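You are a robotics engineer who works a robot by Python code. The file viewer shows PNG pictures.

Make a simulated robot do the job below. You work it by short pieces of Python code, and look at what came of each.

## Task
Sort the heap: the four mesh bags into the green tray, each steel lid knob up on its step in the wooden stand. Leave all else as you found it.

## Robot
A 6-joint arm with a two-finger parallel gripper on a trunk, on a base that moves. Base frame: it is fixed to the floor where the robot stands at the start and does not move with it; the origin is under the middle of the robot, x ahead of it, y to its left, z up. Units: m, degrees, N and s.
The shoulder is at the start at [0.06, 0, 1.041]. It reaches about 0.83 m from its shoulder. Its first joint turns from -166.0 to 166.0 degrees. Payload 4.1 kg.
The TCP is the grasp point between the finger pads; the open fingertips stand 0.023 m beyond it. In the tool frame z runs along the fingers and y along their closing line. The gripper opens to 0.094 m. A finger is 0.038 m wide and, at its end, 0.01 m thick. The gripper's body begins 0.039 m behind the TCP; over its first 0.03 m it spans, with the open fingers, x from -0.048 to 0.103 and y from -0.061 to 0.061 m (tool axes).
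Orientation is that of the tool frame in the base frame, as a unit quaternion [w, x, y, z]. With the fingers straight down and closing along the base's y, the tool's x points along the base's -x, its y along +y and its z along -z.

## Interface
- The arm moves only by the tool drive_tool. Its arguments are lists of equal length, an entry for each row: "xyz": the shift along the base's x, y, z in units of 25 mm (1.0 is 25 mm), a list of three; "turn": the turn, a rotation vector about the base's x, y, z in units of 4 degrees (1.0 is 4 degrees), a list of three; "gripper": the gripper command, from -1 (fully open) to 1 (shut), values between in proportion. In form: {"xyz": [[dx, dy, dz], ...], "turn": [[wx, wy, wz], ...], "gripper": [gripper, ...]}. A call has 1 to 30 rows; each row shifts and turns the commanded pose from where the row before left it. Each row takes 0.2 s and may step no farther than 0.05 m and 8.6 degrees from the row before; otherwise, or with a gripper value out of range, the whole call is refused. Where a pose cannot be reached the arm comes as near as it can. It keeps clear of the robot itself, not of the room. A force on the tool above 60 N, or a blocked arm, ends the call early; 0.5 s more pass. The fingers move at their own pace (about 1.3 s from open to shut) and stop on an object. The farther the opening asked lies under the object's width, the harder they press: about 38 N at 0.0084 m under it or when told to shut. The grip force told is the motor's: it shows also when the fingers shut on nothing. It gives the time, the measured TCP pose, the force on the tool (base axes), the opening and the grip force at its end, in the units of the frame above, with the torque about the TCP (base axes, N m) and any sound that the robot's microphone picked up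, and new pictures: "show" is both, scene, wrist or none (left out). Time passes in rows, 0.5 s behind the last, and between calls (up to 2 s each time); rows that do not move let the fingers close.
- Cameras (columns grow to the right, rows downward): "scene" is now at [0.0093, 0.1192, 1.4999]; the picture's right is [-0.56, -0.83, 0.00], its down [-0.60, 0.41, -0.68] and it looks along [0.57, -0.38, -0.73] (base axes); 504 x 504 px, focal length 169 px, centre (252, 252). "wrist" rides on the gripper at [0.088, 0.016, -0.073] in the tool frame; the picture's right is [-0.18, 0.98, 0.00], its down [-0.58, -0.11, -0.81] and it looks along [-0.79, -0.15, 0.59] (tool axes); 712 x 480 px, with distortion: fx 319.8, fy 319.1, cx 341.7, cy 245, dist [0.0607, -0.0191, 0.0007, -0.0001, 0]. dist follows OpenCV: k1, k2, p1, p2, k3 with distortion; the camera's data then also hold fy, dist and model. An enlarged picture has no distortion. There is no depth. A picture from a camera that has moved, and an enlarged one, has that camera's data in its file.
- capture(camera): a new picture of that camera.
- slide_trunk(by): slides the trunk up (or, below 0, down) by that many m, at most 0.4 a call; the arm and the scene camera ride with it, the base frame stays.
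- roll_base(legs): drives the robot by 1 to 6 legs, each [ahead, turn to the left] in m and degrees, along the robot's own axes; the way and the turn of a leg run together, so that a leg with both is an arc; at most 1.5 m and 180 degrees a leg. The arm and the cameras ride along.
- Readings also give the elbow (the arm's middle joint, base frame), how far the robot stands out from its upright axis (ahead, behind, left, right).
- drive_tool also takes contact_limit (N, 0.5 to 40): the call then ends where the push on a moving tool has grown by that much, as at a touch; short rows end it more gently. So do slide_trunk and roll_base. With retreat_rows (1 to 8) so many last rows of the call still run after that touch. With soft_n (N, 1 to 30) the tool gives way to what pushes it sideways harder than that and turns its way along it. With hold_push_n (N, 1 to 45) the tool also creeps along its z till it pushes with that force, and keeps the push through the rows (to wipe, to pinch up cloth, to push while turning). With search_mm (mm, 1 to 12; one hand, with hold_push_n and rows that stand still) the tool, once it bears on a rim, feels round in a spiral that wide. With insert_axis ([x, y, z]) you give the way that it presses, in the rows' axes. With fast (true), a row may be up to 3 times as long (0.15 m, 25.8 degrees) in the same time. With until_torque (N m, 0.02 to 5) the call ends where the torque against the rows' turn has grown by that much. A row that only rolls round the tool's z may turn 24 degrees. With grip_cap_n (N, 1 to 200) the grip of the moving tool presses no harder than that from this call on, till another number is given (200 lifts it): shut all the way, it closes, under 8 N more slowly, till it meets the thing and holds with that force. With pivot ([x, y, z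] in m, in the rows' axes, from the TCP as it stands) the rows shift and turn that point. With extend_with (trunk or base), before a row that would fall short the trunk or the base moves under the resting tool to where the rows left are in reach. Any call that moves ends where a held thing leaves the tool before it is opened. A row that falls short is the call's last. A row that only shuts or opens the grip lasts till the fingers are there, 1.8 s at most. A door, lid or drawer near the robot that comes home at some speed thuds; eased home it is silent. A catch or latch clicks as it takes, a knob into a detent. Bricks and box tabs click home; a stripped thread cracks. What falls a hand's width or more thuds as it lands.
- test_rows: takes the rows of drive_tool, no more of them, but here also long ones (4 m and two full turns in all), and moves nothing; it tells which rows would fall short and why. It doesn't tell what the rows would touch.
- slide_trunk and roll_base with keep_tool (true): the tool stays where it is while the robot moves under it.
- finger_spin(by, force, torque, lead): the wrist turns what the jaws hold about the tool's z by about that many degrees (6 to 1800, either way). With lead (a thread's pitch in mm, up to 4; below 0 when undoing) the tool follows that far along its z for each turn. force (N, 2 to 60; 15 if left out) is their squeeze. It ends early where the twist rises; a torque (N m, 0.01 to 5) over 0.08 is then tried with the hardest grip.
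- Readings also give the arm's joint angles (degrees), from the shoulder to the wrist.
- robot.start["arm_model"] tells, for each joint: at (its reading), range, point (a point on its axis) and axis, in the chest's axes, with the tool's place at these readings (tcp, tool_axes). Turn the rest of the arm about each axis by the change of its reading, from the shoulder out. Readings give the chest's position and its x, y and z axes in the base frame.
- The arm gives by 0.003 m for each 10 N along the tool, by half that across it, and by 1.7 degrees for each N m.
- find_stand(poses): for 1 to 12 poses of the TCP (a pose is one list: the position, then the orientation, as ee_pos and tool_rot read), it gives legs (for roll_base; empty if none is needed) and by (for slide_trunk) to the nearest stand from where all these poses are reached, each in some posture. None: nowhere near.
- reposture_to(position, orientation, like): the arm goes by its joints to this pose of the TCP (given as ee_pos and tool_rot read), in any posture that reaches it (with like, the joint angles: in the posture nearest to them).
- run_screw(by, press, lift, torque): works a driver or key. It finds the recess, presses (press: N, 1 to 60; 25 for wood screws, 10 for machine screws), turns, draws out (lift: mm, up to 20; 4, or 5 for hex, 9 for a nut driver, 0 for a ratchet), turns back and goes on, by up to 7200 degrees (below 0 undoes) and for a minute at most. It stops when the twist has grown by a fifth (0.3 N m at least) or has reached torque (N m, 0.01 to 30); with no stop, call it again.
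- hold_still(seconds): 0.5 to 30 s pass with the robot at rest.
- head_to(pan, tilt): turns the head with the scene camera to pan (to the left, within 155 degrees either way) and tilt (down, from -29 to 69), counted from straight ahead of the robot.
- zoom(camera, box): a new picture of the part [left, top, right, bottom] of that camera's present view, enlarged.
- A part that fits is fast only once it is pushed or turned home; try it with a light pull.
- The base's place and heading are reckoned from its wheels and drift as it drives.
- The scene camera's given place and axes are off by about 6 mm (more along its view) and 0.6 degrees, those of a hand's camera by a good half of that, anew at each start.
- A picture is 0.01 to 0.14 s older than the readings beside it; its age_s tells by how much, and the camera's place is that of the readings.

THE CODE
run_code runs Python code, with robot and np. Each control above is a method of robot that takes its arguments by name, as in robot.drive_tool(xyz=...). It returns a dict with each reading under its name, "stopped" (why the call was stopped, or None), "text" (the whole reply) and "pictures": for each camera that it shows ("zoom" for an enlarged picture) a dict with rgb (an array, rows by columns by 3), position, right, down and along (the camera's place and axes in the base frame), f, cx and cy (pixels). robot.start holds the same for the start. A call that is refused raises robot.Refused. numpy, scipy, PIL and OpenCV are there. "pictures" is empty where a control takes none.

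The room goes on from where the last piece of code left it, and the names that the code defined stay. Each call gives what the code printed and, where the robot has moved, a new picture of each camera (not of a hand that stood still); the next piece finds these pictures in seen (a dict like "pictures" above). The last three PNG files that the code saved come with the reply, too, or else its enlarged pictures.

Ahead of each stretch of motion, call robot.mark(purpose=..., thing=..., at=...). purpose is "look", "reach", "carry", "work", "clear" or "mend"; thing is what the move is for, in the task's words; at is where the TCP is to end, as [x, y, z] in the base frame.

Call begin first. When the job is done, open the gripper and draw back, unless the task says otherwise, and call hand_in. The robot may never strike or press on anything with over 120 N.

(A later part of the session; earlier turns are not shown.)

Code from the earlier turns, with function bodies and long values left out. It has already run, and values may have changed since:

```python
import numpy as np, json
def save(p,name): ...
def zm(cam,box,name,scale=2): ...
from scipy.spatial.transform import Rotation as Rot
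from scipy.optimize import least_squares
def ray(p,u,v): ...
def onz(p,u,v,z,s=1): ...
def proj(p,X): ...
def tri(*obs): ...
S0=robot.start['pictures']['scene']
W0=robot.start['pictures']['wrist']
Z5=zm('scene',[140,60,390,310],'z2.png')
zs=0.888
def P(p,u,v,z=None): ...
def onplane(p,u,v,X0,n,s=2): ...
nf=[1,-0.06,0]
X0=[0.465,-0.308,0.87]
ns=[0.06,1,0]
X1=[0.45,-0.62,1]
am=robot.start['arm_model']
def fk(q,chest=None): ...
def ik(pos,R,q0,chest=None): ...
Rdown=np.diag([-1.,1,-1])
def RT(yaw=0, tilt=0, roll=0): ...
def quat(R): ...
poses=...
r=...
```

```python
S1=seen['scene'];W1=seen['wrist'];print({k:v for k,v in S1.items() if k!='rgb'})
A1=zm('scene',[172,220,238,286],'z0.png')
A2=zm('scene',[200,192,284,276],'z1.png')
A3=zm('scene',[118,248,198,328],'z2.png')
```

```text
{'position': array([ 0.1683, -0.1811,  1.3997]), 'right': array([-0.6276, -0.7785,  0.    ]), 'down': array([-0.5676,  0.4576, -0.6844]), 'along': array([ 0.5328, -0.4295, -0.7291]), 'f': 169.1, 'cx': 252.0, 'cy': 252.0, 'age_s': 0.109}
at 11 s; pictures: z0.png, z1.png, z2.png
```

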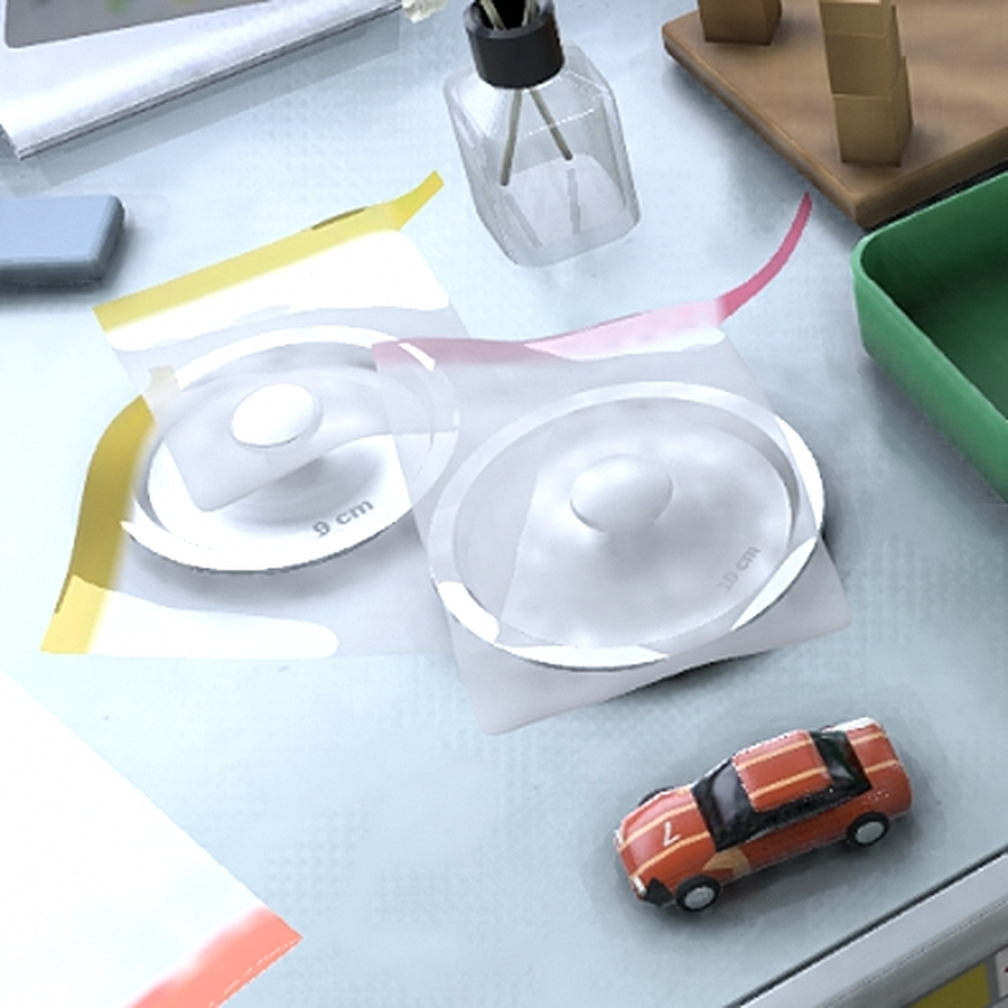

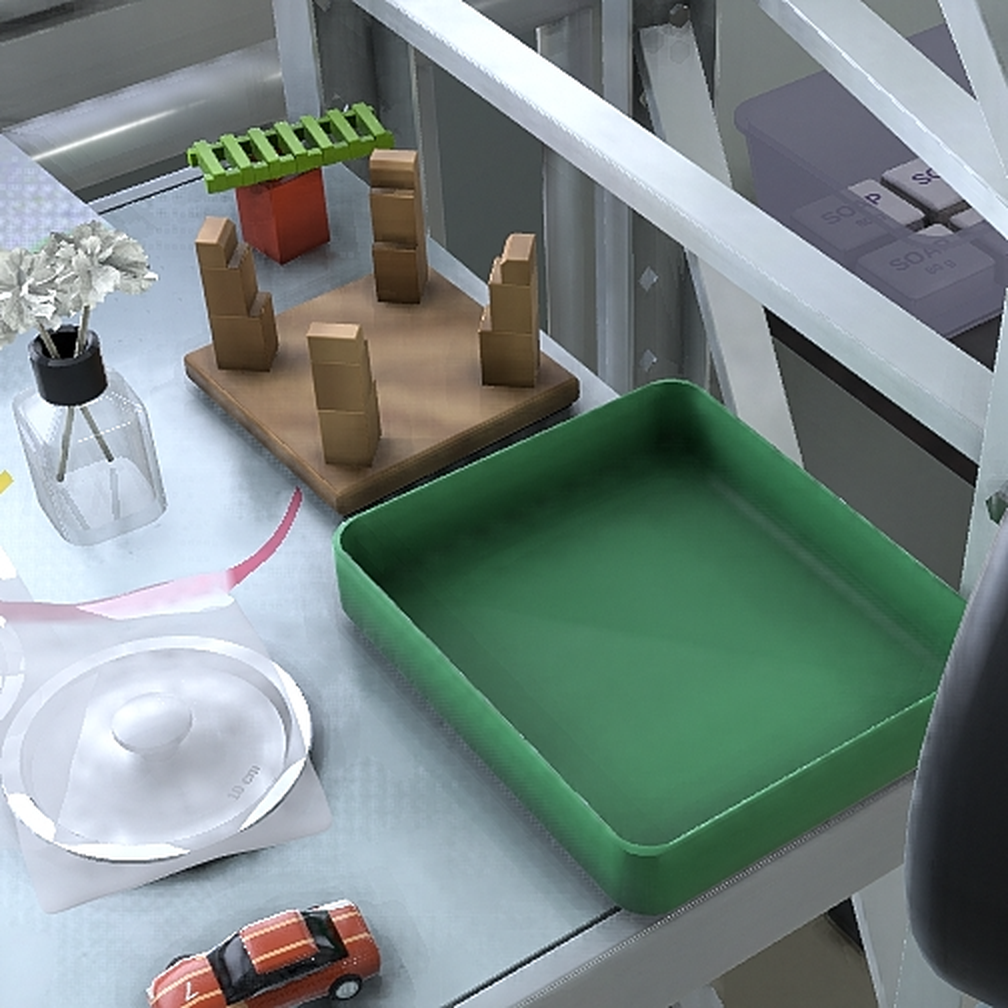

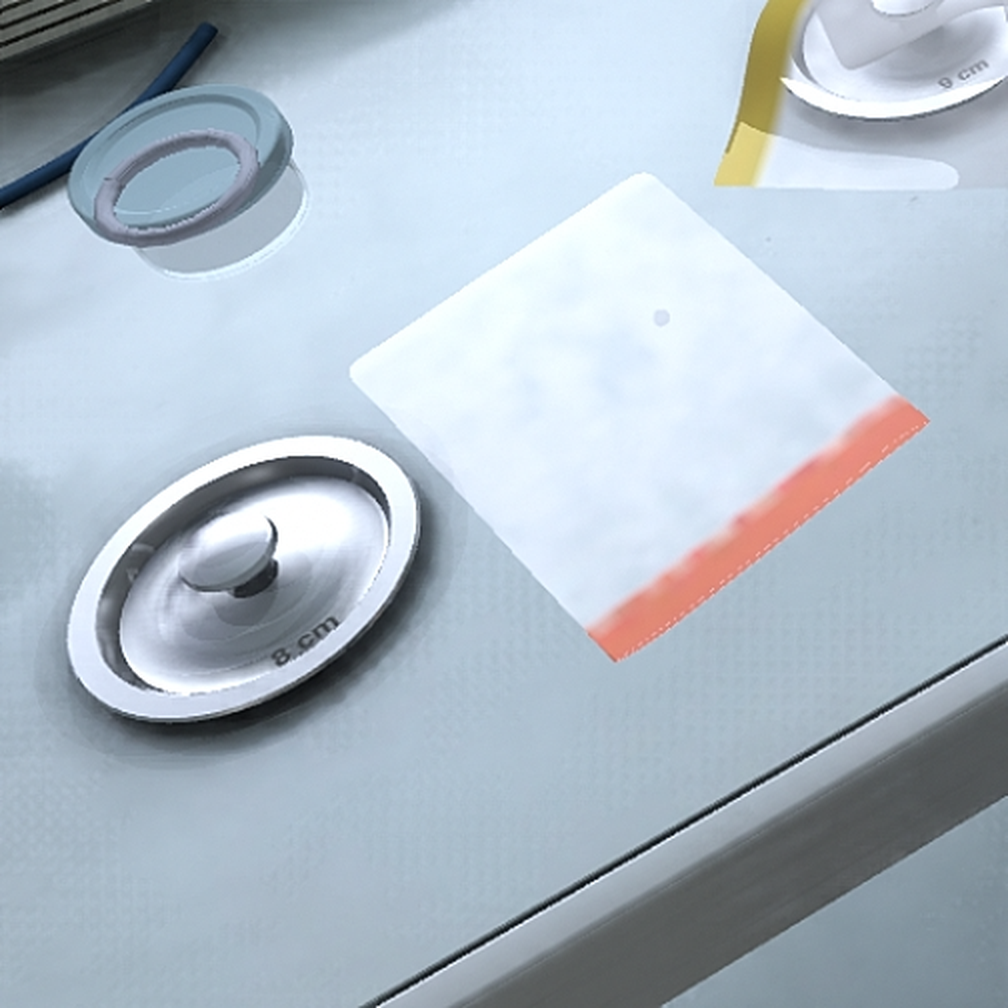

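```python
print('edge',P(A3,365,1007),P(A3,1007,640),P(A2,450,1007),P(A2,618,910))
print('redbag',[P(A3,*q) for q in [(348,372),(645,170),(930,421),(617,662)]])
def circ(pts):
    pts=np.array(pts)[:,:2];A=np.c_[2*pts,np.ones(len(pts))];s=np.linalg.lstsq(A,(pts**2).sum(1),rcond=None)[0];return s[:2],np.sqrt(s[2]+s[:2]@s[:2])
print('lid8 rim',circ([P(A3,*q,zs+0.008) for q in [(67,640),(421,515),(310,435),(170,721),(160,490),(330,660)]]),'knob',P(A3,229,550,zs+0.024))
print('lid9',circ([P(A1,*q,zs+0.008) for q in [(122,523),(230,571),(460,415),(320,326),(380,535)]]),'knob',P(A1,277,415,zs+0.025))
print('lid10',circ([P(A1,*q,zs+0.008) for q in [(429,555),(825,495),(665,380),(590,668)]]),'knob',P(A1,621,490,zs+0.025))
print('yellowA',[P(A1,*q) for q in [(93,307),(437,171),(405,225)]],P(A1,197,512,zs+.02),P(A1,460,425,zs+.01))
print('yellowB',[P(A1,*q) for q in [(41,651),(155,367),(450,655),(552,425)]])
print('pink',[P(A1,*q,zs+.004) for q in [(374,346),(808,192),(720,320),(850,625),(490,735)]])
print('bottle',P(A1,565,210),[P(A1,*q) for q in [(515,265),(638,230),(490,200)]])
print('stand',[P(A2,*q,zs+0.012) for q in [(185,357),(339,496),(579,383)]])
print('posts',[P(A2,*q,zs+0.012) for q in [(218,370),(268,369),(326,463),(370,466),(482,385),(534,386),(378,302),(419,303)]])
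print('tray',[P(A2,*q,zs+0.035) for q in [(335,530),(680,378),(645,853),(935,693),(965,595)]],P(A2,645,915),P(A2,345,615))
print('car',P(A1,770,830,zs+.01))
A4=zm('scene',[212,202,252,242],'z0.png')
for q in [(0,155),(150,136),(310,110),(0,88),(310,82)]: print(q,onplane(S1,*q,X0,nf,1))
print(onplane(S1,300,200,X0,nf,1))
```

```text
edge [ 0.498 -0.053  0.888] [ 0.4894 -0.2111  0.888 ] [ 0.482  -0.3658  0.888 ] [ 0.4789 -0.4291  0.888 ]
redbag [array([ 0.6859, -0.1016,  0.888 ]), array([ 0.7072, -0.1962,  0.888 ]), array([ 0.565, -0.225,  0.888]), array([ 0.5473, -0.1295,  0.888 ])]
lid8 rim (array([ 0.6287, -0.0638]), np.float64(0.04216632668717561)) knob [ 0.6231 -0.0654  0.912 ]
lid9 (array([ 0.7091, -0.2904]), np.float64(0.04654269556390763)) knob [ 0.7024 -0.2893  0.913 ]
lid10 (array([ 0.6271, -0.3492]), np.float64(0.05173382174089004)) knob [ 0.621  -0.3467  0.913 ]
yellowA [array([ 0.8048, -0.2724,  0.888 ]), array([ 0.7978, -0.3789,  0.888 ]), array([ 0.781 , -0.3597,  0.888 ])] [ 0.6877 -0.259   0.908 ] [ 0.6839 -0.3299  0.898 ]
yellowB [array([ 0.688 , -0.2108,  0.888 ]), array([ 0.7696, -0.2762,  0.888 ]), array([ 0.6209, -0.2919,  0.888 ]), array([ 0.6781, -0.3528,  0.888 ])]
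pink [array([ 0.734 , -0.3274,  0.892 ]), array([ 0.7136, -0.46  ,  0.892 ]), array([ 0.6815, -0.4097,  0.892 ]), array([ 0.5619, -0.3757,  0.892 ]), array([ 0.5879, -0.2868,  0.892 ])]
bottle [ 0.7569 -0.4005  0.888 ] [array([ 0.7441, -0.3768,  0.888 ]), array([ 0.735, -0.413,  0.888]), array([ 0.7753, -0.385 ,  0.888 ])]
stand [array([ 0.8026, -0.4636,  0.9   ]), array([ 0.691 , -0.4645,  0.9   ]), array([ 0.6887, -0.5775,  0.9   ])]
posts [array([ 0.7867, -0.4695,  0.9   ]), array([ 0.7746, -0.4855,  0.9   ]), array([ 0.7103, -0.4713,  0.9   ]), array([ 0.6982, -0.4835,  0.9   ]), array([ 0.712 , -0.5465,  0.9   ]), array([ 0.6985, -0.5623,  0.9   ]), array([ 0.785 , -0.5459,  0.9   ]), array([ 0.7736, -0.5589,  0.9   ])]
tray [array([ 0.6524, -0.4402,  0.923 ]), array([ 0.643 , -0.5913,  0.923 ]), array([ 0.4696, -0.4321,  0.923 ]), array([ 0.4624, -0.5485,  0.923 ]), array([ 0.4891, -0.5895,  0.923 ])] [ 0.472  -0.4345  0.888 ] [ 0.6466 -0.4364  0.888 ]
car [ 0.5158 -0.3237  0.898 ]
(0, 155) [ 0.4775 -0.1004  1.3417]
(150, 136) [ 0.4688 -0.2444  1.3397]
(310, 110) [ 0.4496 -0.564   1.345 ]
(0, 88) [ 0.4752 -0.1375  1.3898]
(310, 82) [ 0.4506 -0.5487  1.3867]
[ 0.4476 -0.5986  1.126 ]
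at 11 s; pictures: z0.png
```

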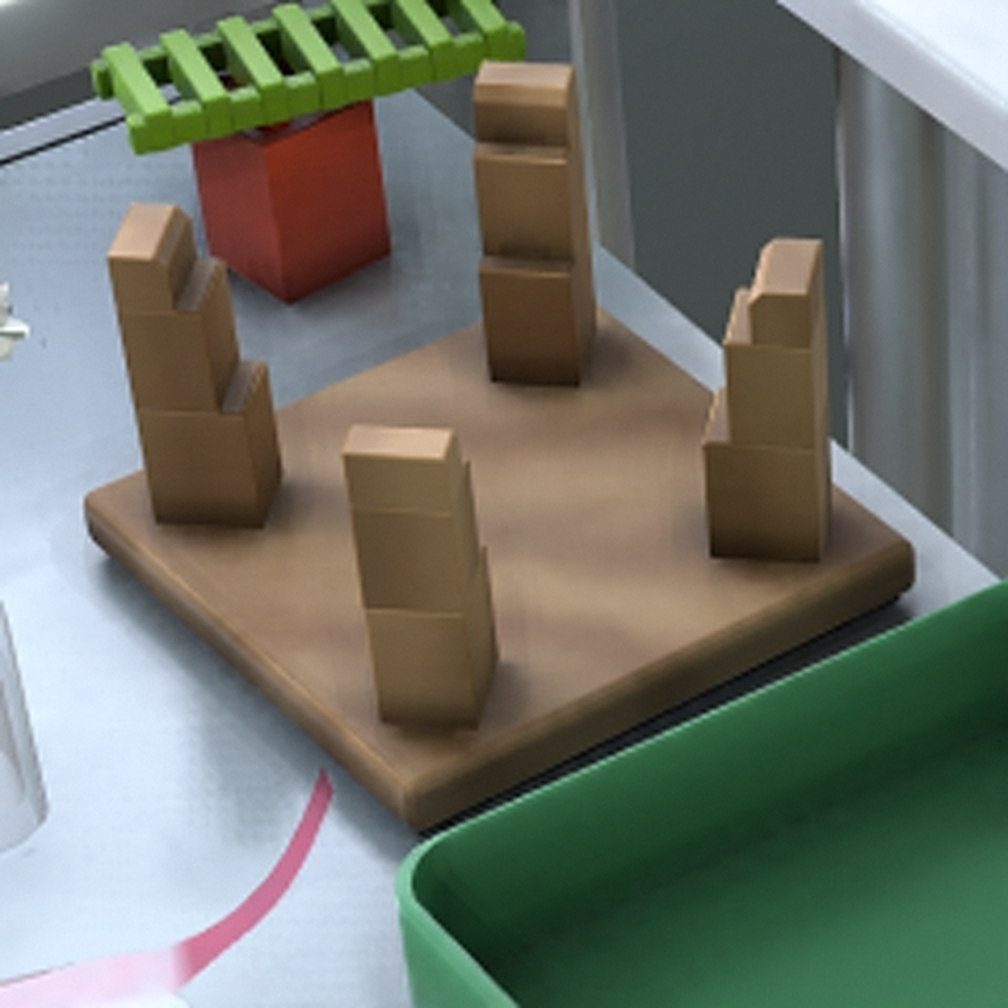

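```python
from scipy.interpolate import PchipInterpolator, CubicSpline
from scipy.spatial.transform import Slerp
cur=r
def G(w): return float(np.clip(1-2*w/0.094,-1,1))
gnow=-1.0
def pose():
    w,x,y,z=cur['tool_rot'];return np.array(cur['ee_pos']),Rot.from_quat([x,y,z,w])
def plan(wps,R=None,g=None,v=0.16,gspan=(0,1),rspan=(0,1),nmin=2,wmax=7):
    p0,R0=pose();pts=np.vstack([p0]+[np.array(w,float) for w in wps])
    s=np.r_[0,np.cumsum(np.maximum(np.linalg.norm(np.diff(pts,axis=0),axis=1),1e-6))]
    f=PchipInterpolator(s,pts);ss=np.linspace(0,s[-1],400);pp=f(ss);L=np.r_[0,np.cumsum(np.linalg.norm(np.diff(pp,axis=0),axis=1))]
    R1=R0 if R is None else Rot.from_matrix(R);rv=(R1*R0.inv()).as_rotvec(degrees=True)
    n=int(max(nmin,np.ceil(L[-1]/(v*0.2)*1.25),np.ceil(np.linalg.norm(rv)*1.3/wmax/(rspan[1]-rspan[0]))))
    t=np.linspace(0,1,2001);vel=np.minimum(1,np.minimum(t,1-t)/0.2+0.05);u=np.cumsum(vel);u=(u-u[0])/(u[-1]-u[0]);u=np.interp(np.linspace(0,1,n+1),t,u)
    Pn=f(np.interp(u*L[-1],L,ss)) if L[-1]>1e-6 else np.tile(p0,(n+1,1))
    ur=np.clip((u-rspan[0])/(rspan[1]-rspan[0]),0,1)
    g1=gnow if g is None else g;ug=np.clip((u-gspan[0])/(gspan[1]-gspan[0]),0,1)
    return dict(xyz=(np.diff(Pn,axis=0)/0.025).tolist(),turn=(np.diff(ur)[:,None]*rv/4).tolist(),gripper=(gnow+(g1-gnow)*ug[1:]).tolist())
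def st(r=None):
    r=cur if r is None else r
    print({k:r.get(k) for k in ['stopped','clock','ee_pos','tool_rot','force','torque','opening','gripper_force','joint angles','elbow']})
def drive(rows,**kw):
    global cur,gnow
    n=len(rows['xyz'])
    for i in range(0,n,30):
        cur=robot.drive_tool(**{k:v[i:i+30] for k,v in rows.items()},**kw);gnow=rows['gripper'][min(n,i+30)-1]
        if cur['stopped']: break
    st();return cur
def go(wps,R=None,g=None,v=0.16,gspan=(0,1),rspan=(0,1),nmin=2,**kw):
    return drive(plan(wps,R,g,v,gspan,rspan,nmin),**kw)
def still(n,g=None,**kw):
    return drive(dict(xyz=[[0,0,0]]*n,turn=[[0,0,0]]*n,gripper=[gnow if g is None else g]*n),**kw)
rows=plan([[0.345,-0.52,1.03],[0.43,-0.41,1.045],[0.57,-0.32,1.04]],RT(0),v=0.2)
print(len(rows['xyz']),robot.test_rows(**rows)['text'])
robot.mark(purpose='reach',thing='red-banded mesh bag',at=[0.626,-0.163,0.912])
drive(rows)
```

```text
15 every row is in reach
{'stopped': None, 'clock': 14.5, 'ee_pos': [0.5707, -0.3214, 1.0384], 'tool_rot': [0.0, 0.002, 1.0, -0.002], 'force': [-0.1, -0.8, -0.1], 'torque': [-0.01, 0.01, 0.0], 'opening': 0.0941, 'gripper_force': 0.1, 'joint angles': [-2.1, -2.1, 0.0, 104.9, -0.2, 77.2, -2.3], 'elbow': [0.2331, -0.3056, 1.2573]}
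at 15 s; pictures: scene, wrist
```

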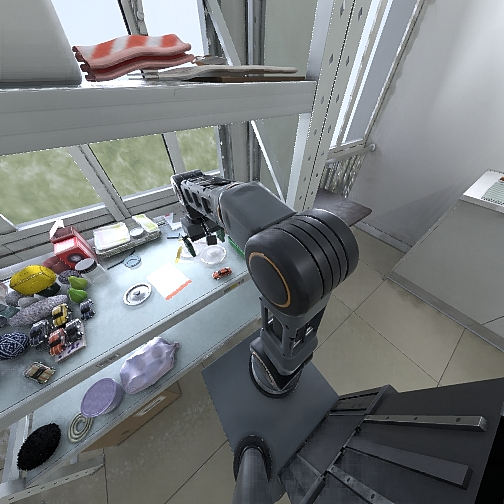

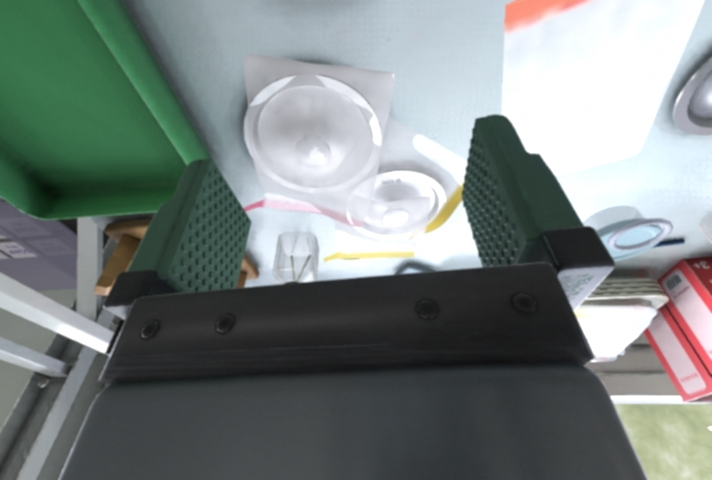

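```python
W2=seen['wrist'];S2=seen['scene']
B1=zm('wrist',[200,45,500,285],'z0.png',2);print(B1['rgb'].shape)
B2=zm('scene',[160,165,260,265],'z1.png')
B3=zm('wrist',[440,0,712,260],'z2.png',2);print(B3['rgb'].shape)
p,R=pose()
for sx in(-.019,0,.019):
  for sy in(-.047,.047):
    print(sx,sy,proj(W2,p+R.apply([sx,sy,0.023])))
```

```text
(481, 712, 3)
(481, 712, 3)
-0.019 -0.047 [[252.2569 229.035 ]]
-0.019 0.047 [[460.7749 202.6827]]
0 -0.047 [[233.6546 201.0315]]
0 0.047 [[466.4741 168.0157]]
0.019 -0.047 [[210.0716 165.7073]]
0.019 0.047 [[474.0265 123.1078]]
at 15 s; pictures: z0.png, z1.png, z2.png
```

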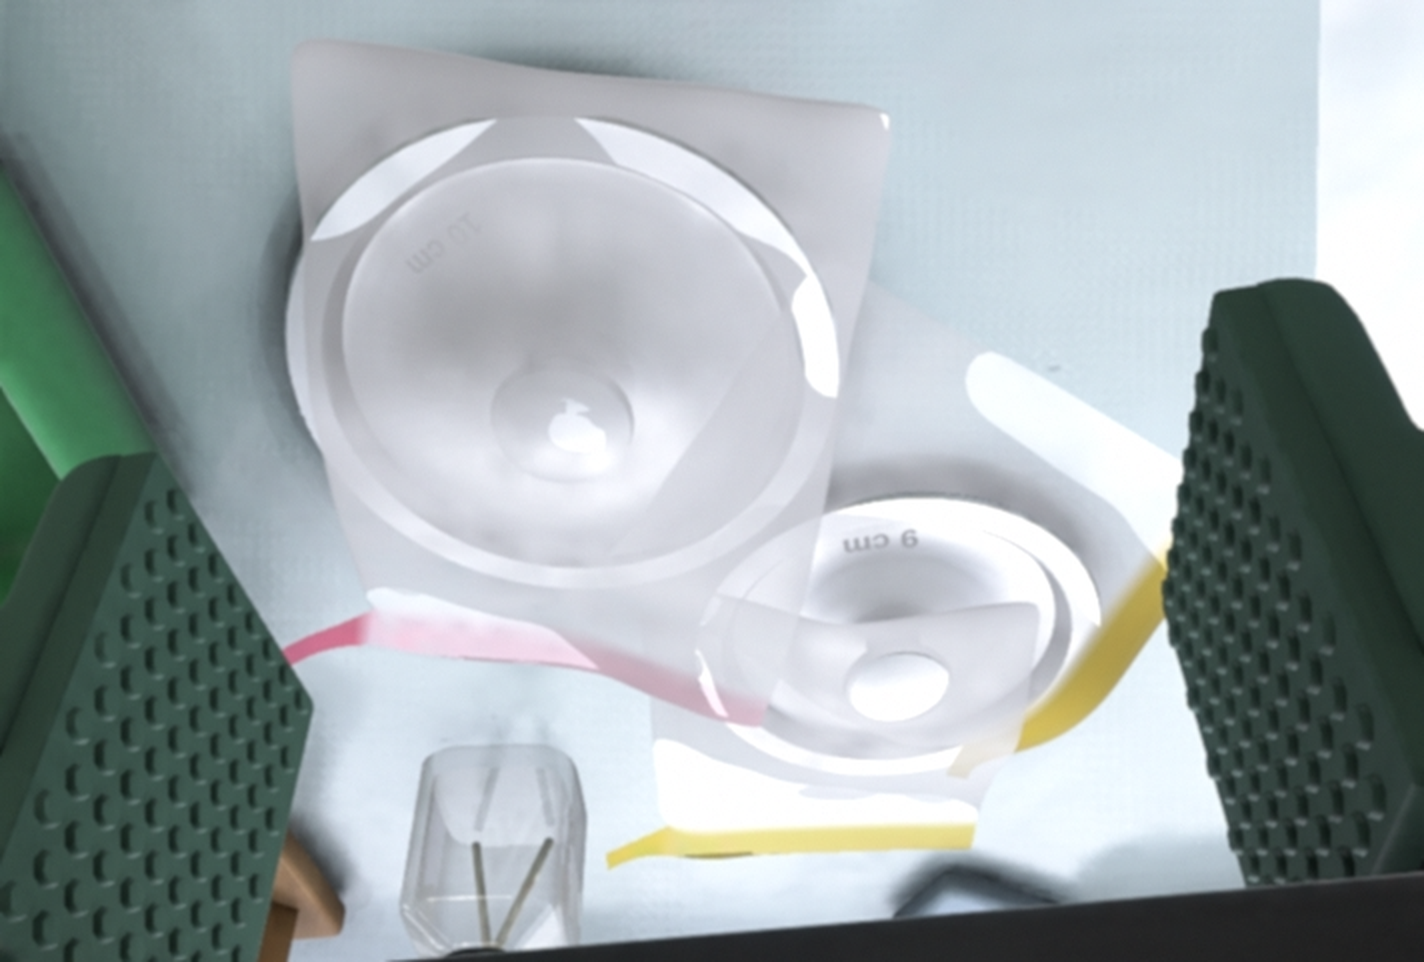

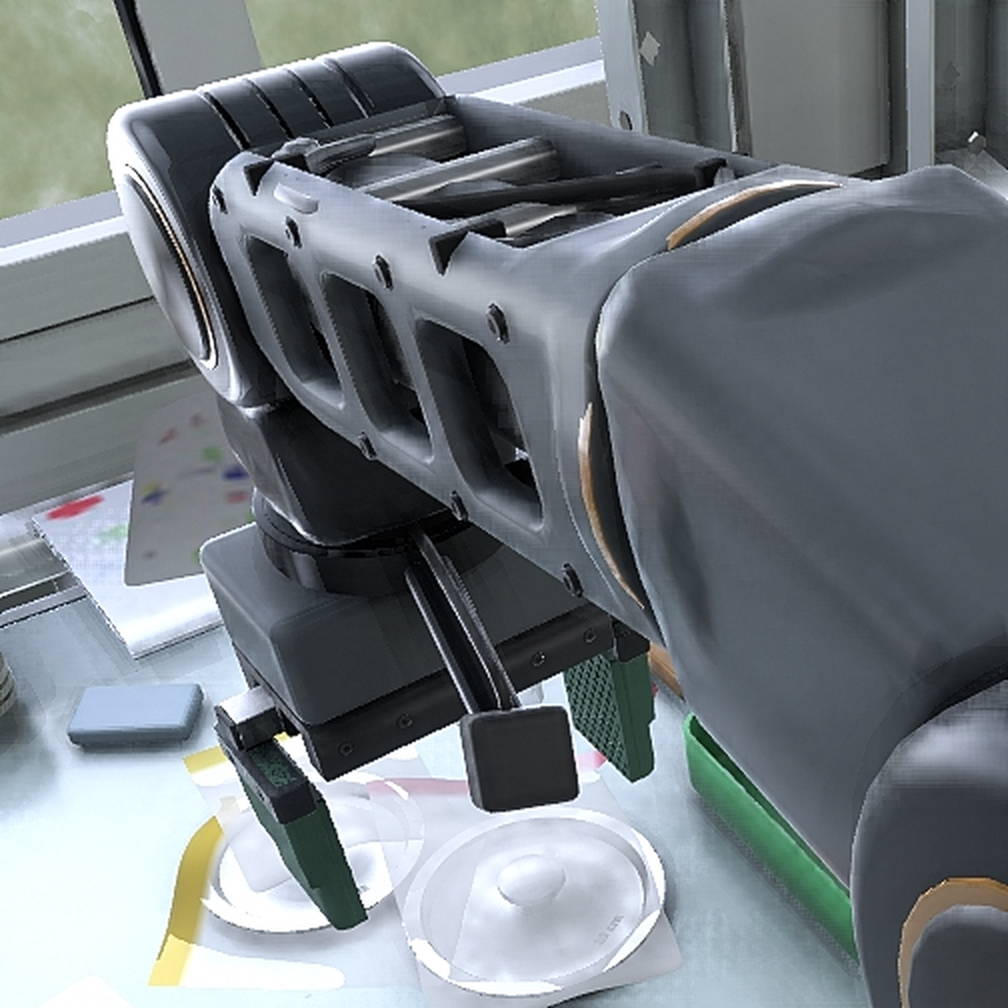

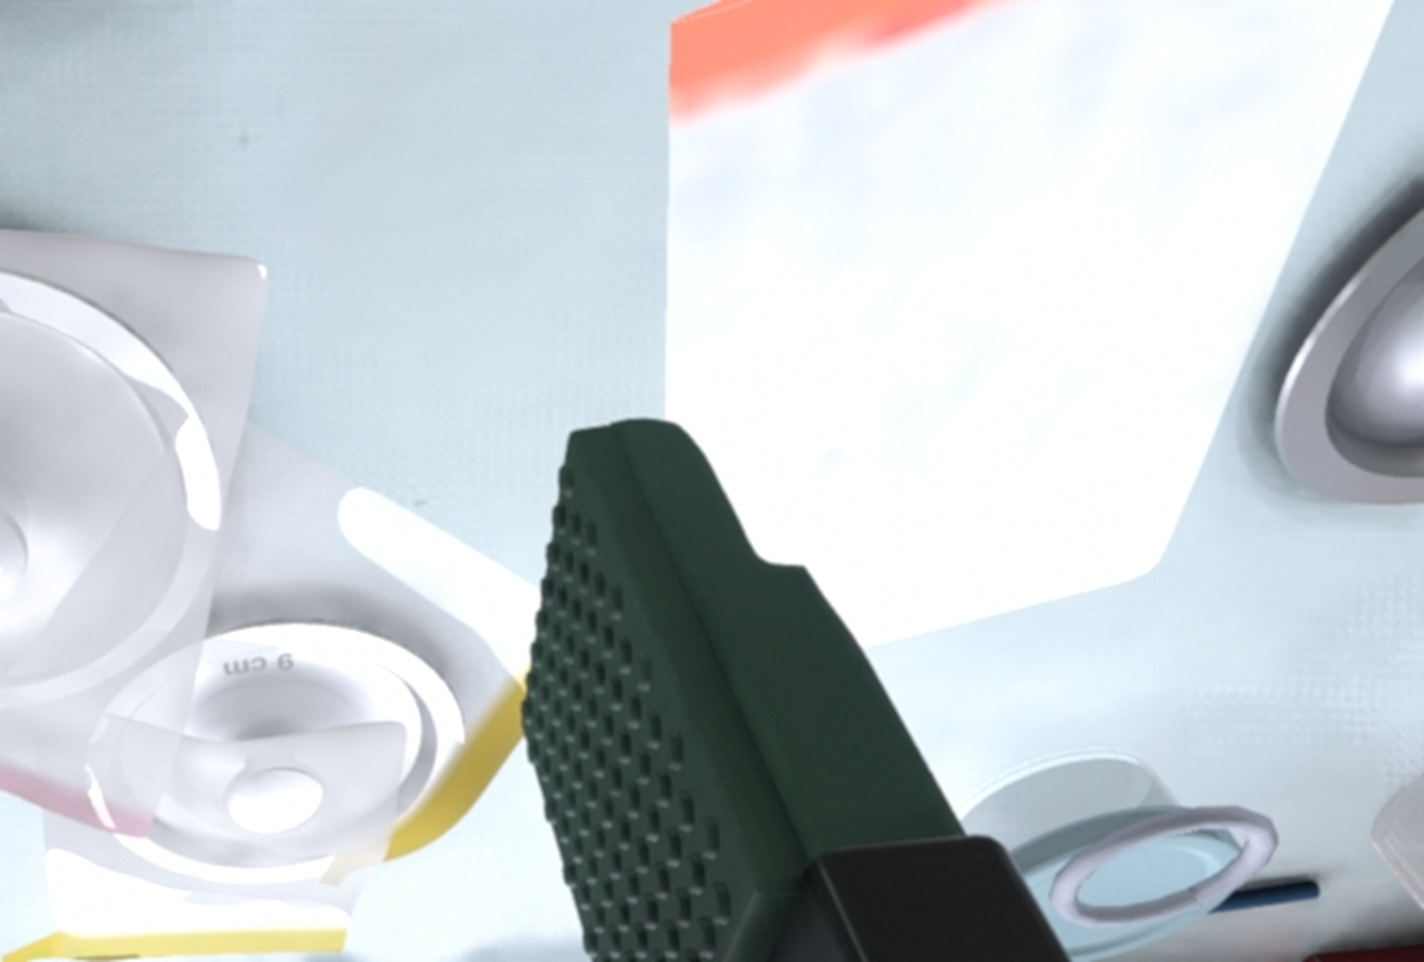

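```python
F={'pinkc1':((300,42),(850,625)),'pinkc2':((889,112),(490,735)),'pinkband':((764,726),(374,346)),'pinkband2':((372,612),(722,322)),'yA1':((973,848),(93,307)),'yAtip':((611,868),(437,171)),'yAc':((1037,602),(197,512)),'knob9':((899,686),(277,415)),'knob10':((562,424),(621,490)),'yBc':((947,774),(155,367)),'yBc2':((785,300),(505,625))}
for k,(a,b) in F.items(): 
    X,e=tri((B1,a[0]/2,a[1]/2),(A1,b[0]/2,b[1]/2));print(k,X,round(e[0],4))
print('red',tri((B3,671/2,22/2),(A3,930/2,421/2)),tri((B3,1160/2,570/2),(A3,348/2,372/2)))
for z in (0.888,0.896,0.90):
  print(z,'lid10',circ([P(B1,*q,z) for q in [(286,335),(540,116),(838,370),(560,586),(400,160),(750,205)]]),'lid9',circ([P(B1,*q,z) for q in [(1101,620),(920,497),(697,645),(870,774),(1030,522)]]))
print('red',P(B3,671,22),P(B3,1160,570))
```

```text
pinkc1 [ 0.5663 -0.381   0.887 ] 0.0032
pinkc2 [ 0.602  -0.2904  0.8749] 0.0001
pinkband [ 0.7502 -0.3327  0.8836] 0.0049
pinkband2 [ 0.6457 -0.3953  0.9315] 0.0042
yA1 [ 0.8182 -0.2768  0.8841] 0.0061
yAtip [ 0.7564 -0.3711  0.9237] 0.0056
yAc [ 0.7179 -0.2632  0.8838] 0.0032
knob9 [ 0.7392 -0.297   0.8853] 0.0044
knob10 [ 0.6652 -0.3657  0.8642] 0.0026
yBc [ 0.8028 -0.2831  0.8667] 0.0057
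yBc2 [ 0.6426 -0.3137  0.8636] 0.0
red (array([ 0.5723, -0.2252,  0.8799]), [0.0010540664297867214, 0.0010540664297868315]) (array([ 0.6952, -0.1006,  0.8864]), [0.005463509183903207, 0.005463509183903406])
0.888 lid10 (array([ 0.6392, -0.3595]), np.float64(0.054646494891346535)) lid9 (array([ 0.7298, -0.2981]), np.float64(0.0499556258850531))
0.896 lid10 (array([ 0.6336, -0.3575]), np.float64(0.05268255976497374)) lid9 (array([ 0.7209, -0.2983]), np.float64(0.04816027544892887))
0.9 lid10 (array([ 0.6308, -0.3566]), np.float64(0.051700592201785675)) lid9 (array([ 0.7165, -0.2984]), np.float64(0.04726260023086687))
red [ 0.57   -0.2272  0.888 ] [ 0.7013 -0.0983  0.888 ]
at 15 s; pictures: none, as the robot has not moved
```

```python
go([[0.615,-0.21,0.995],[0.631,-0.163,0.937]],RT(11),G(0.045),v=0.18,gspan=(0,0.8),rspan=(0,0.8))
W3=robot.capture(camera='wrist')['pictures']['wrist'];save(W3,'z0.png')
go([[0.631,-0.163,0.900]],RT(11),v=0.025,contact_limit=3)
still(3)
```

```text
{'stopped': None, 'clock': 16.5, 'ee_pos': [0.6298, -0.1612, 0.9369], 'tool_rot': [-0.001, -0.099, 0.995, 0.0], 'force': [-0.9, 0.0, -1.1], 'torque': [-0.03, -0.01, 0.0], 'opening': 0.0453, 'gripper_force': 0.1, 'joint angles': [-23.3, 17.0, 0.0, 98.9, 0.0, 64.1, 7.3], 'elbow': [0.3289, -0.2653, 1.2313]}
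{'stopped': "stopped in row 6: the force on the tool changed by as much as was asked; the commanded pose now lies on the row's line, as far along as the tool got", 'clock': 18.1, 'ee_pos': [0.6316, -0.1627, 0.9258], 'tool_rot': [0.0, -0.099, 0.995, 0.0], 'force': [-0.2, -0.6, 2.7], 'torque': [-0.01, -0.01, 0.02], 'opening': 0.0453, 'gripper_force': 0.1, 'joint angles': [-23.2, 17.8, 0.0, 100.0, 0.1, 62.2, 7.1], 'elbow': [0.3306, -0.263, 1.2276]}
{'stopped': None, 'clock': 18.8, 'ee_pos': [0.6318, -0.1642, 0.9257], 'tool_rot': [0.0, -0.1, 0.995, 0.001], 'force': [0.4, 0.5, 0.9], 'torque': [-0.01, -0.01, -0.03], 'opening': 0.0453, 'gripper_force': 0.0, 'joint angles': [-23.1, 17.9, 0.0, 99.9, 0.1, 62.3, 7.0], 'elbow': [0.3319, -0.2631, 1.2275]}
at 19 s; pictures: scene, wrist, z0.png
```

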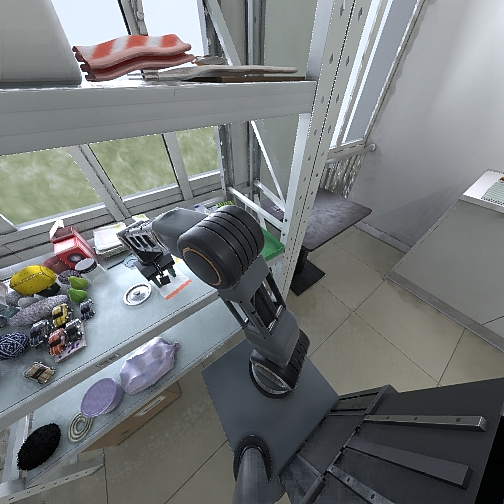

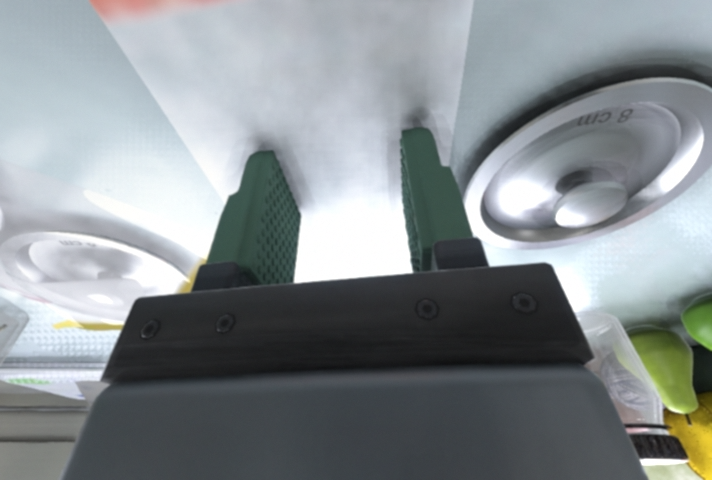

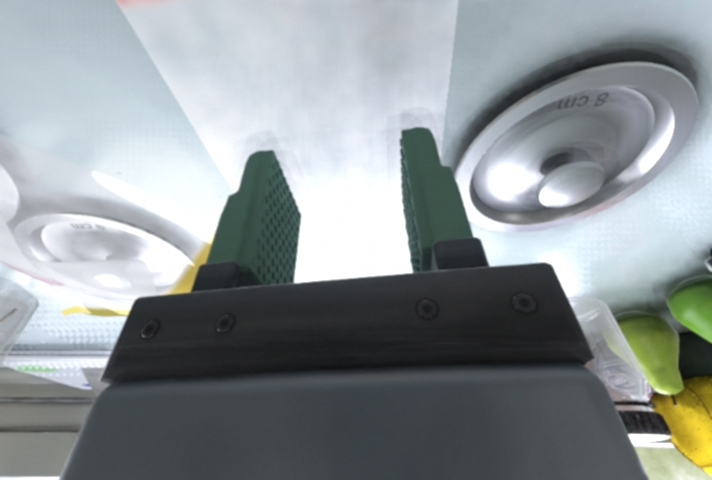

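```python
W4=seen['wrist']
robot.mark(purpose='work',thing='red-banded mesh bag',at=[0.631,-0.164,0.925])
drive(dict(xyz=[[0,0,0]]*9,turn=[[0,0,0]]*9,gripper=[gnow]*3+[1]*6),hold_push_n=5)
print(cur['text'])
```

```text
{'stopped': None, 'clock': 25.6, 'ee_pos': [0.6316, -0.1639, 0.9253], 'tool_rot': [0.001, -0.095, 0.996, 0.003], 'force': [0.4, 1.2, 5.0], 'torque': [0.02, -0.02, -0.01], 'opening': 0.0031, 'gripper_force': 14.8, 'joint angles': [-23.0, 17.8, 0.0, 100.1, 0.3, 62.0, 7.3], 'elbow': [0.332, -0.2655, 1.2286]}
clock: 25.6
ee_pos: [0.6316, -0.1639, 0.9253]
tool_rot: [0.001, -0.095, 0.996, 0.003]
force: [0.4, 1.2, 5.0]
mean force: [0.24, -0.1, 4.8]
torque: [0.02, -0.02, -0.01]
opening: 0.0031
gripper_force: 14.8
joint angles: [-23.0, 17.8, 0.0, 100.1, 0.3, 62.0, 7.3]
elbow: [0.332, -0.2655, 1.2286]
joints allow a turn about the tool's z of: [160.0, -180.0]
trunk travel left (down, up): [-0.371, 0.219]
robot x, y, heading: [0.1531, -0.2975, -4.3]
stands out: [0.52, 0.26, 0.268, 0.268]
chest position: [0.1487, -0.2978, 0.9415]
chest axes: [[0.9966, -0.0819, 0.0002], [0.0819, 0.9966, 0.0], [-0.0002, 0.0, 1.0]]
head pan, tilt: [-34.2, 46.8]
at 26 s; pictures: scene, wrist
```

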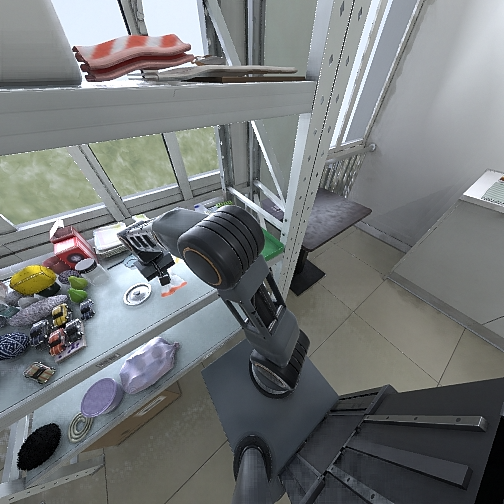

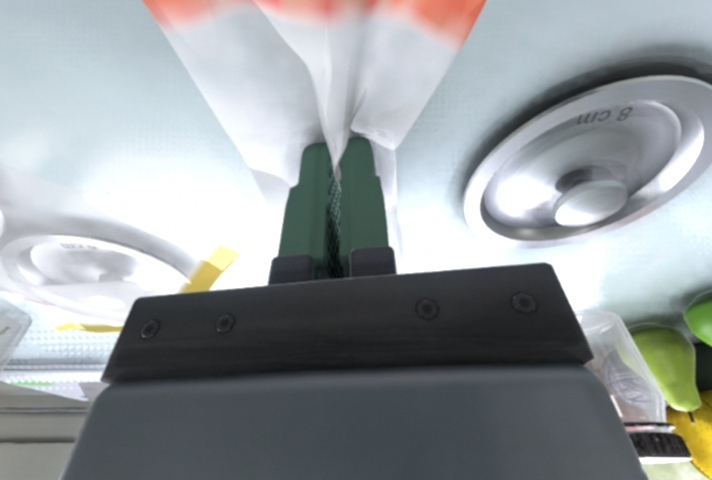

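```python
zs=0.901
print('red scene',[P(A3,*q) for q in [(348,372),(645,170),(930,421),(617,662)]],'wrist',P(B3,671,22),P(B3,1160,570))
print('tray',[P(A2,*q,zs+0.035) for q in [(335,530),(680,378),(645,853),(935,693),(965,595)]],P(A2,645,915),P(A2,345,615))
print('stand',[P(A2,*q,zs+0.012) for q in [(185,357),(339,496),(579,383)]])
print('tray wrist',[onz(W2,*q,zs+0.035) for q in [(45,219),(150,214),(75,0),(180,155)]])
print('lid10 scene',circ([P(A1,*q,zs+0.008) for q in [(429,555),(825,495),(665,380),(590,668)]]),'wrist',circ([P(B1,*q,zs+0.008) for q in [(286,335),(540,116),(838,370),(560,586),(400,160),(750,205)]]))
print('lid8 scene',circ([P(A3,*q,zs+0.008) for q in [(67,640),(421,515),(310,435),(170,721),(160,490),(330,660)]]))
C1=zm('wrist',[440,40,712,270],'z0.png',2)
C2=zm('scene',[130,235,210,315],'z1.png',2)
```

```text
red scene [array([ 0.6727, -0.1036,  0.901 ]), array([ 0.6935, -0.1958,  0.901 ]), array([ 0.5549, -0.2239,  0.901 ]), array([ 0.5376, -0.1308,  0.901 ])] wrist [ 0.5649 -0.2318  0.901 ] [ 0.6886 -0.1104  0.901 ]
tray [array([ 0.6392, -0.4331,  0.936 ]), array([ 0.63  , -0.5801,  0.936 ]), array([ 0.4613, -0.4253,  0.936 ]), array([ 0.4544, -0.5385,  0.936 ]), array([ 0.4804, -0.5783,  0.936 ])] [ 0.4643 -0.428   0.901 ] [ 0.6345 -0.4299  0.901 ]
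stand [array([ 0.7861, -0.4562,  0.913 ]), array([ 0.6774, -0.4571,  0.913 ]), array([ 0.6752, -0.5672,  0.913 ])]
tray wrist [array([ 0.6365, -0.5787,  0.936 ]), array([ 0.646 , -0.4937,  0.936 ]), array([ 0.514 , -0.4315,  0.936 ]), array([ 0.5976, -0.4362,  0.936 ])]
lid10 scene (array([ 0.6153, -0.3449]), np.float64(0.05039862284743751)) wrist (array([ 0.6245, -0.3544]), np.float64(0.049491165184612634))
lid8 scene (array([ 0.6168, -0.0668]), np.float64(0.041078055400826444))
at 26 s; pictures: z0.png, z1.png
```

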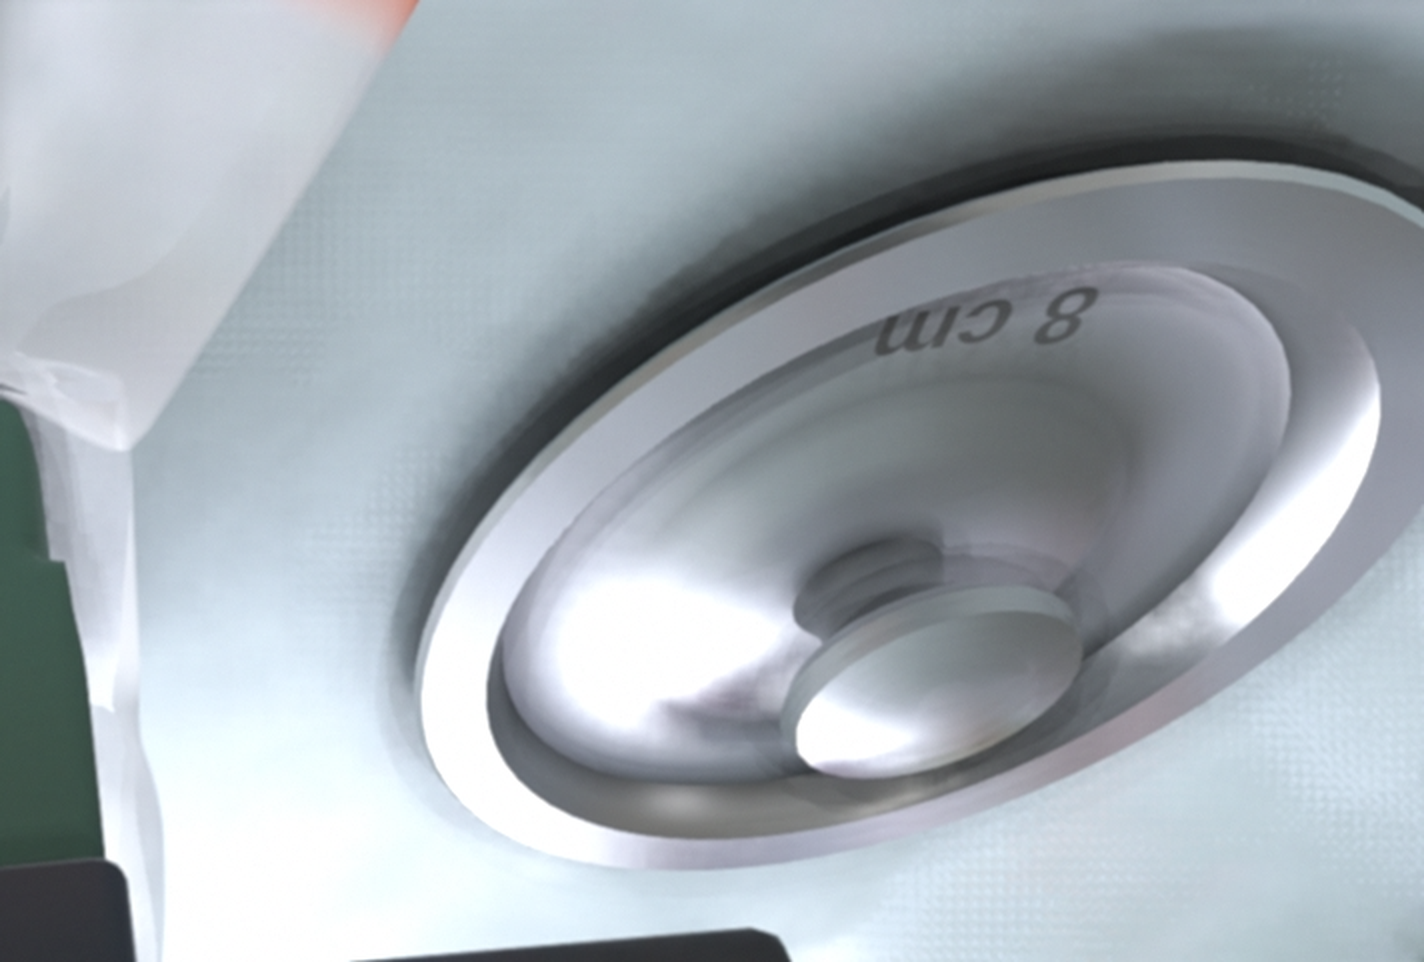

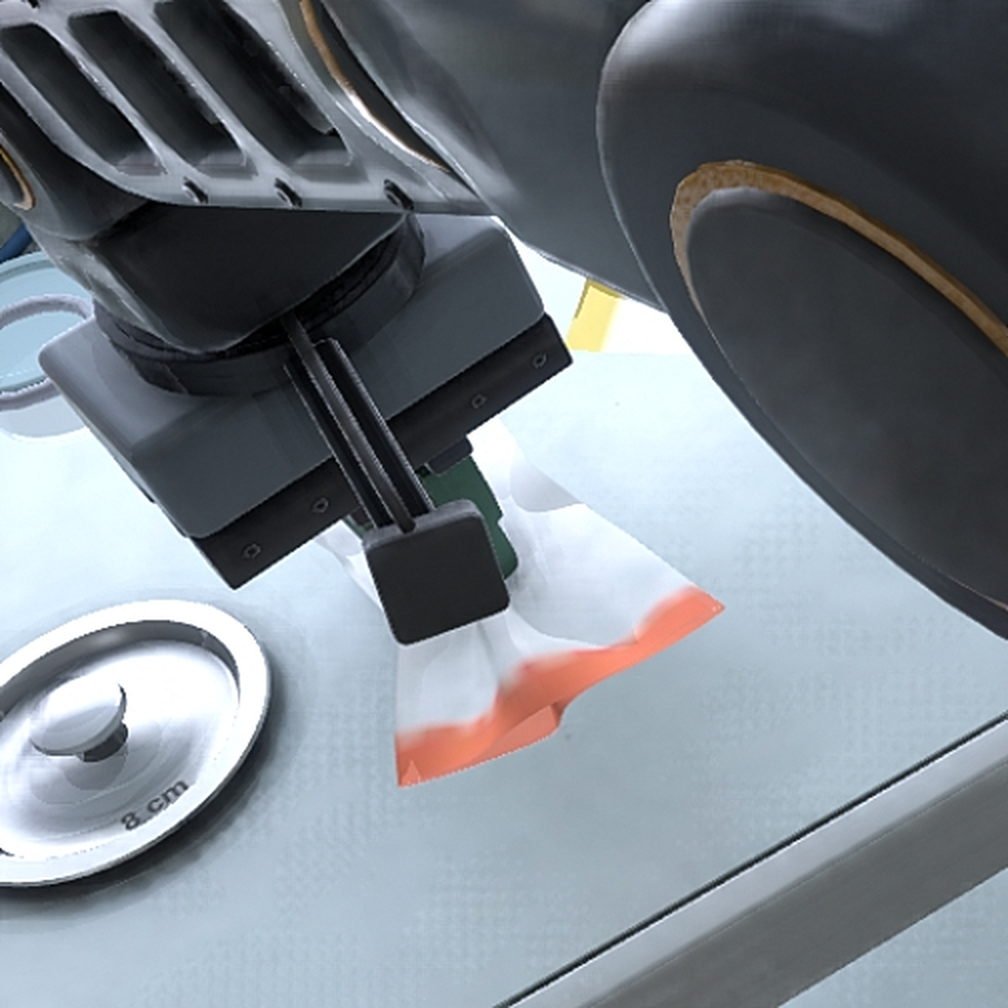

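```python
robot.mark(purpose='carry',thing='red-banded mesh bag',at=[0.556,-0.509,0.94])
go([[0.628,-0.168,0.985],[0.595,-0.30,1.04],[0.562,-0.47,1.035],[0.556,-0.509,1.01]],RT(-3),v=0.18,rspan=(0.15,0.9))
```

```text
{'stopped': None, 'clock': 29.1, 'ee_pos': [0.5552, -0.5088, 1.0069], 'tool_rot': [0.001, 0.024, 1.0, 0.001], 'force': [0.4, -0.9, -0.1], 'torque': [0.01, 0.03, 0.0], 'opening': 0.0031, 'gripper_force': 14.6, 'joint angles': [25.7, 6.2, 0.0, 100.7, 0.1, 73.2, -27.8], 'elbow': [0.2691, -0.3373, 1.2475]}
at 29 s; pictures: scene, wrist
```

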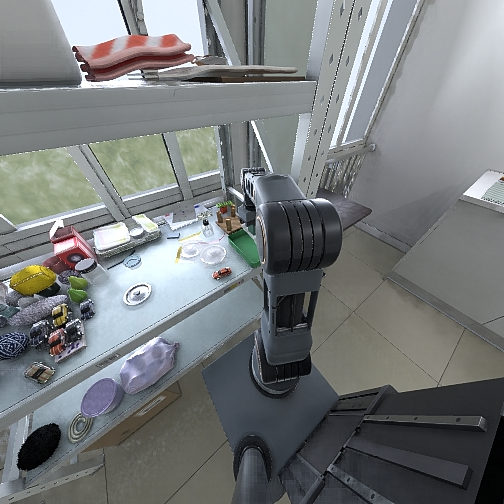

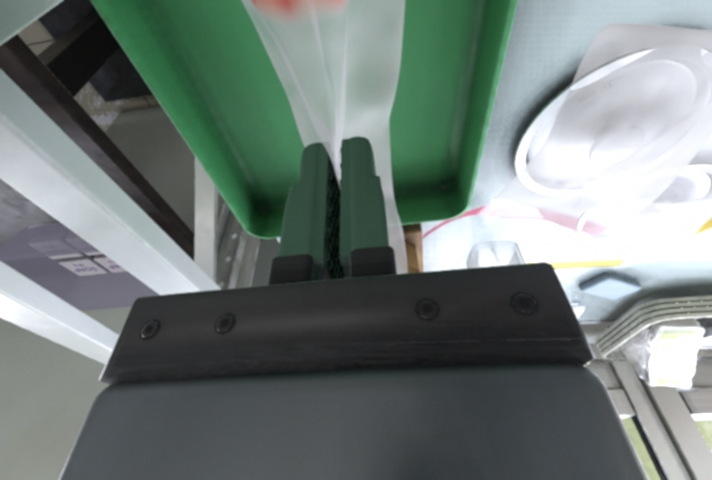

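```python
W5=seen['wrist']
print([onz(W5,*q,zs+0.035) for q in [(92,0),(245,228),(275,238),(450,217),(469,205),(517,0)]])
D1=zm('wrist',[410,10,712,290],'z0.png',2)
D2=zm('scene',[195,190,275,270],'z1.png',2)
```

```text
[array([ 0.4913, -0.5857,  0.936 ]), array([ 0.6233, -0.5936,  0.936 ]), array([ 0.6389, -0.5778,  0.936 ]), array([ 0.6445, -0.4539,  0.936 ]), array([ 0.6353, -0.4426,  0.936 ]), array([ 0.5264, -0.4353,  0.936 ])]
at 29 s; pictures: z0.png, z1.png
```

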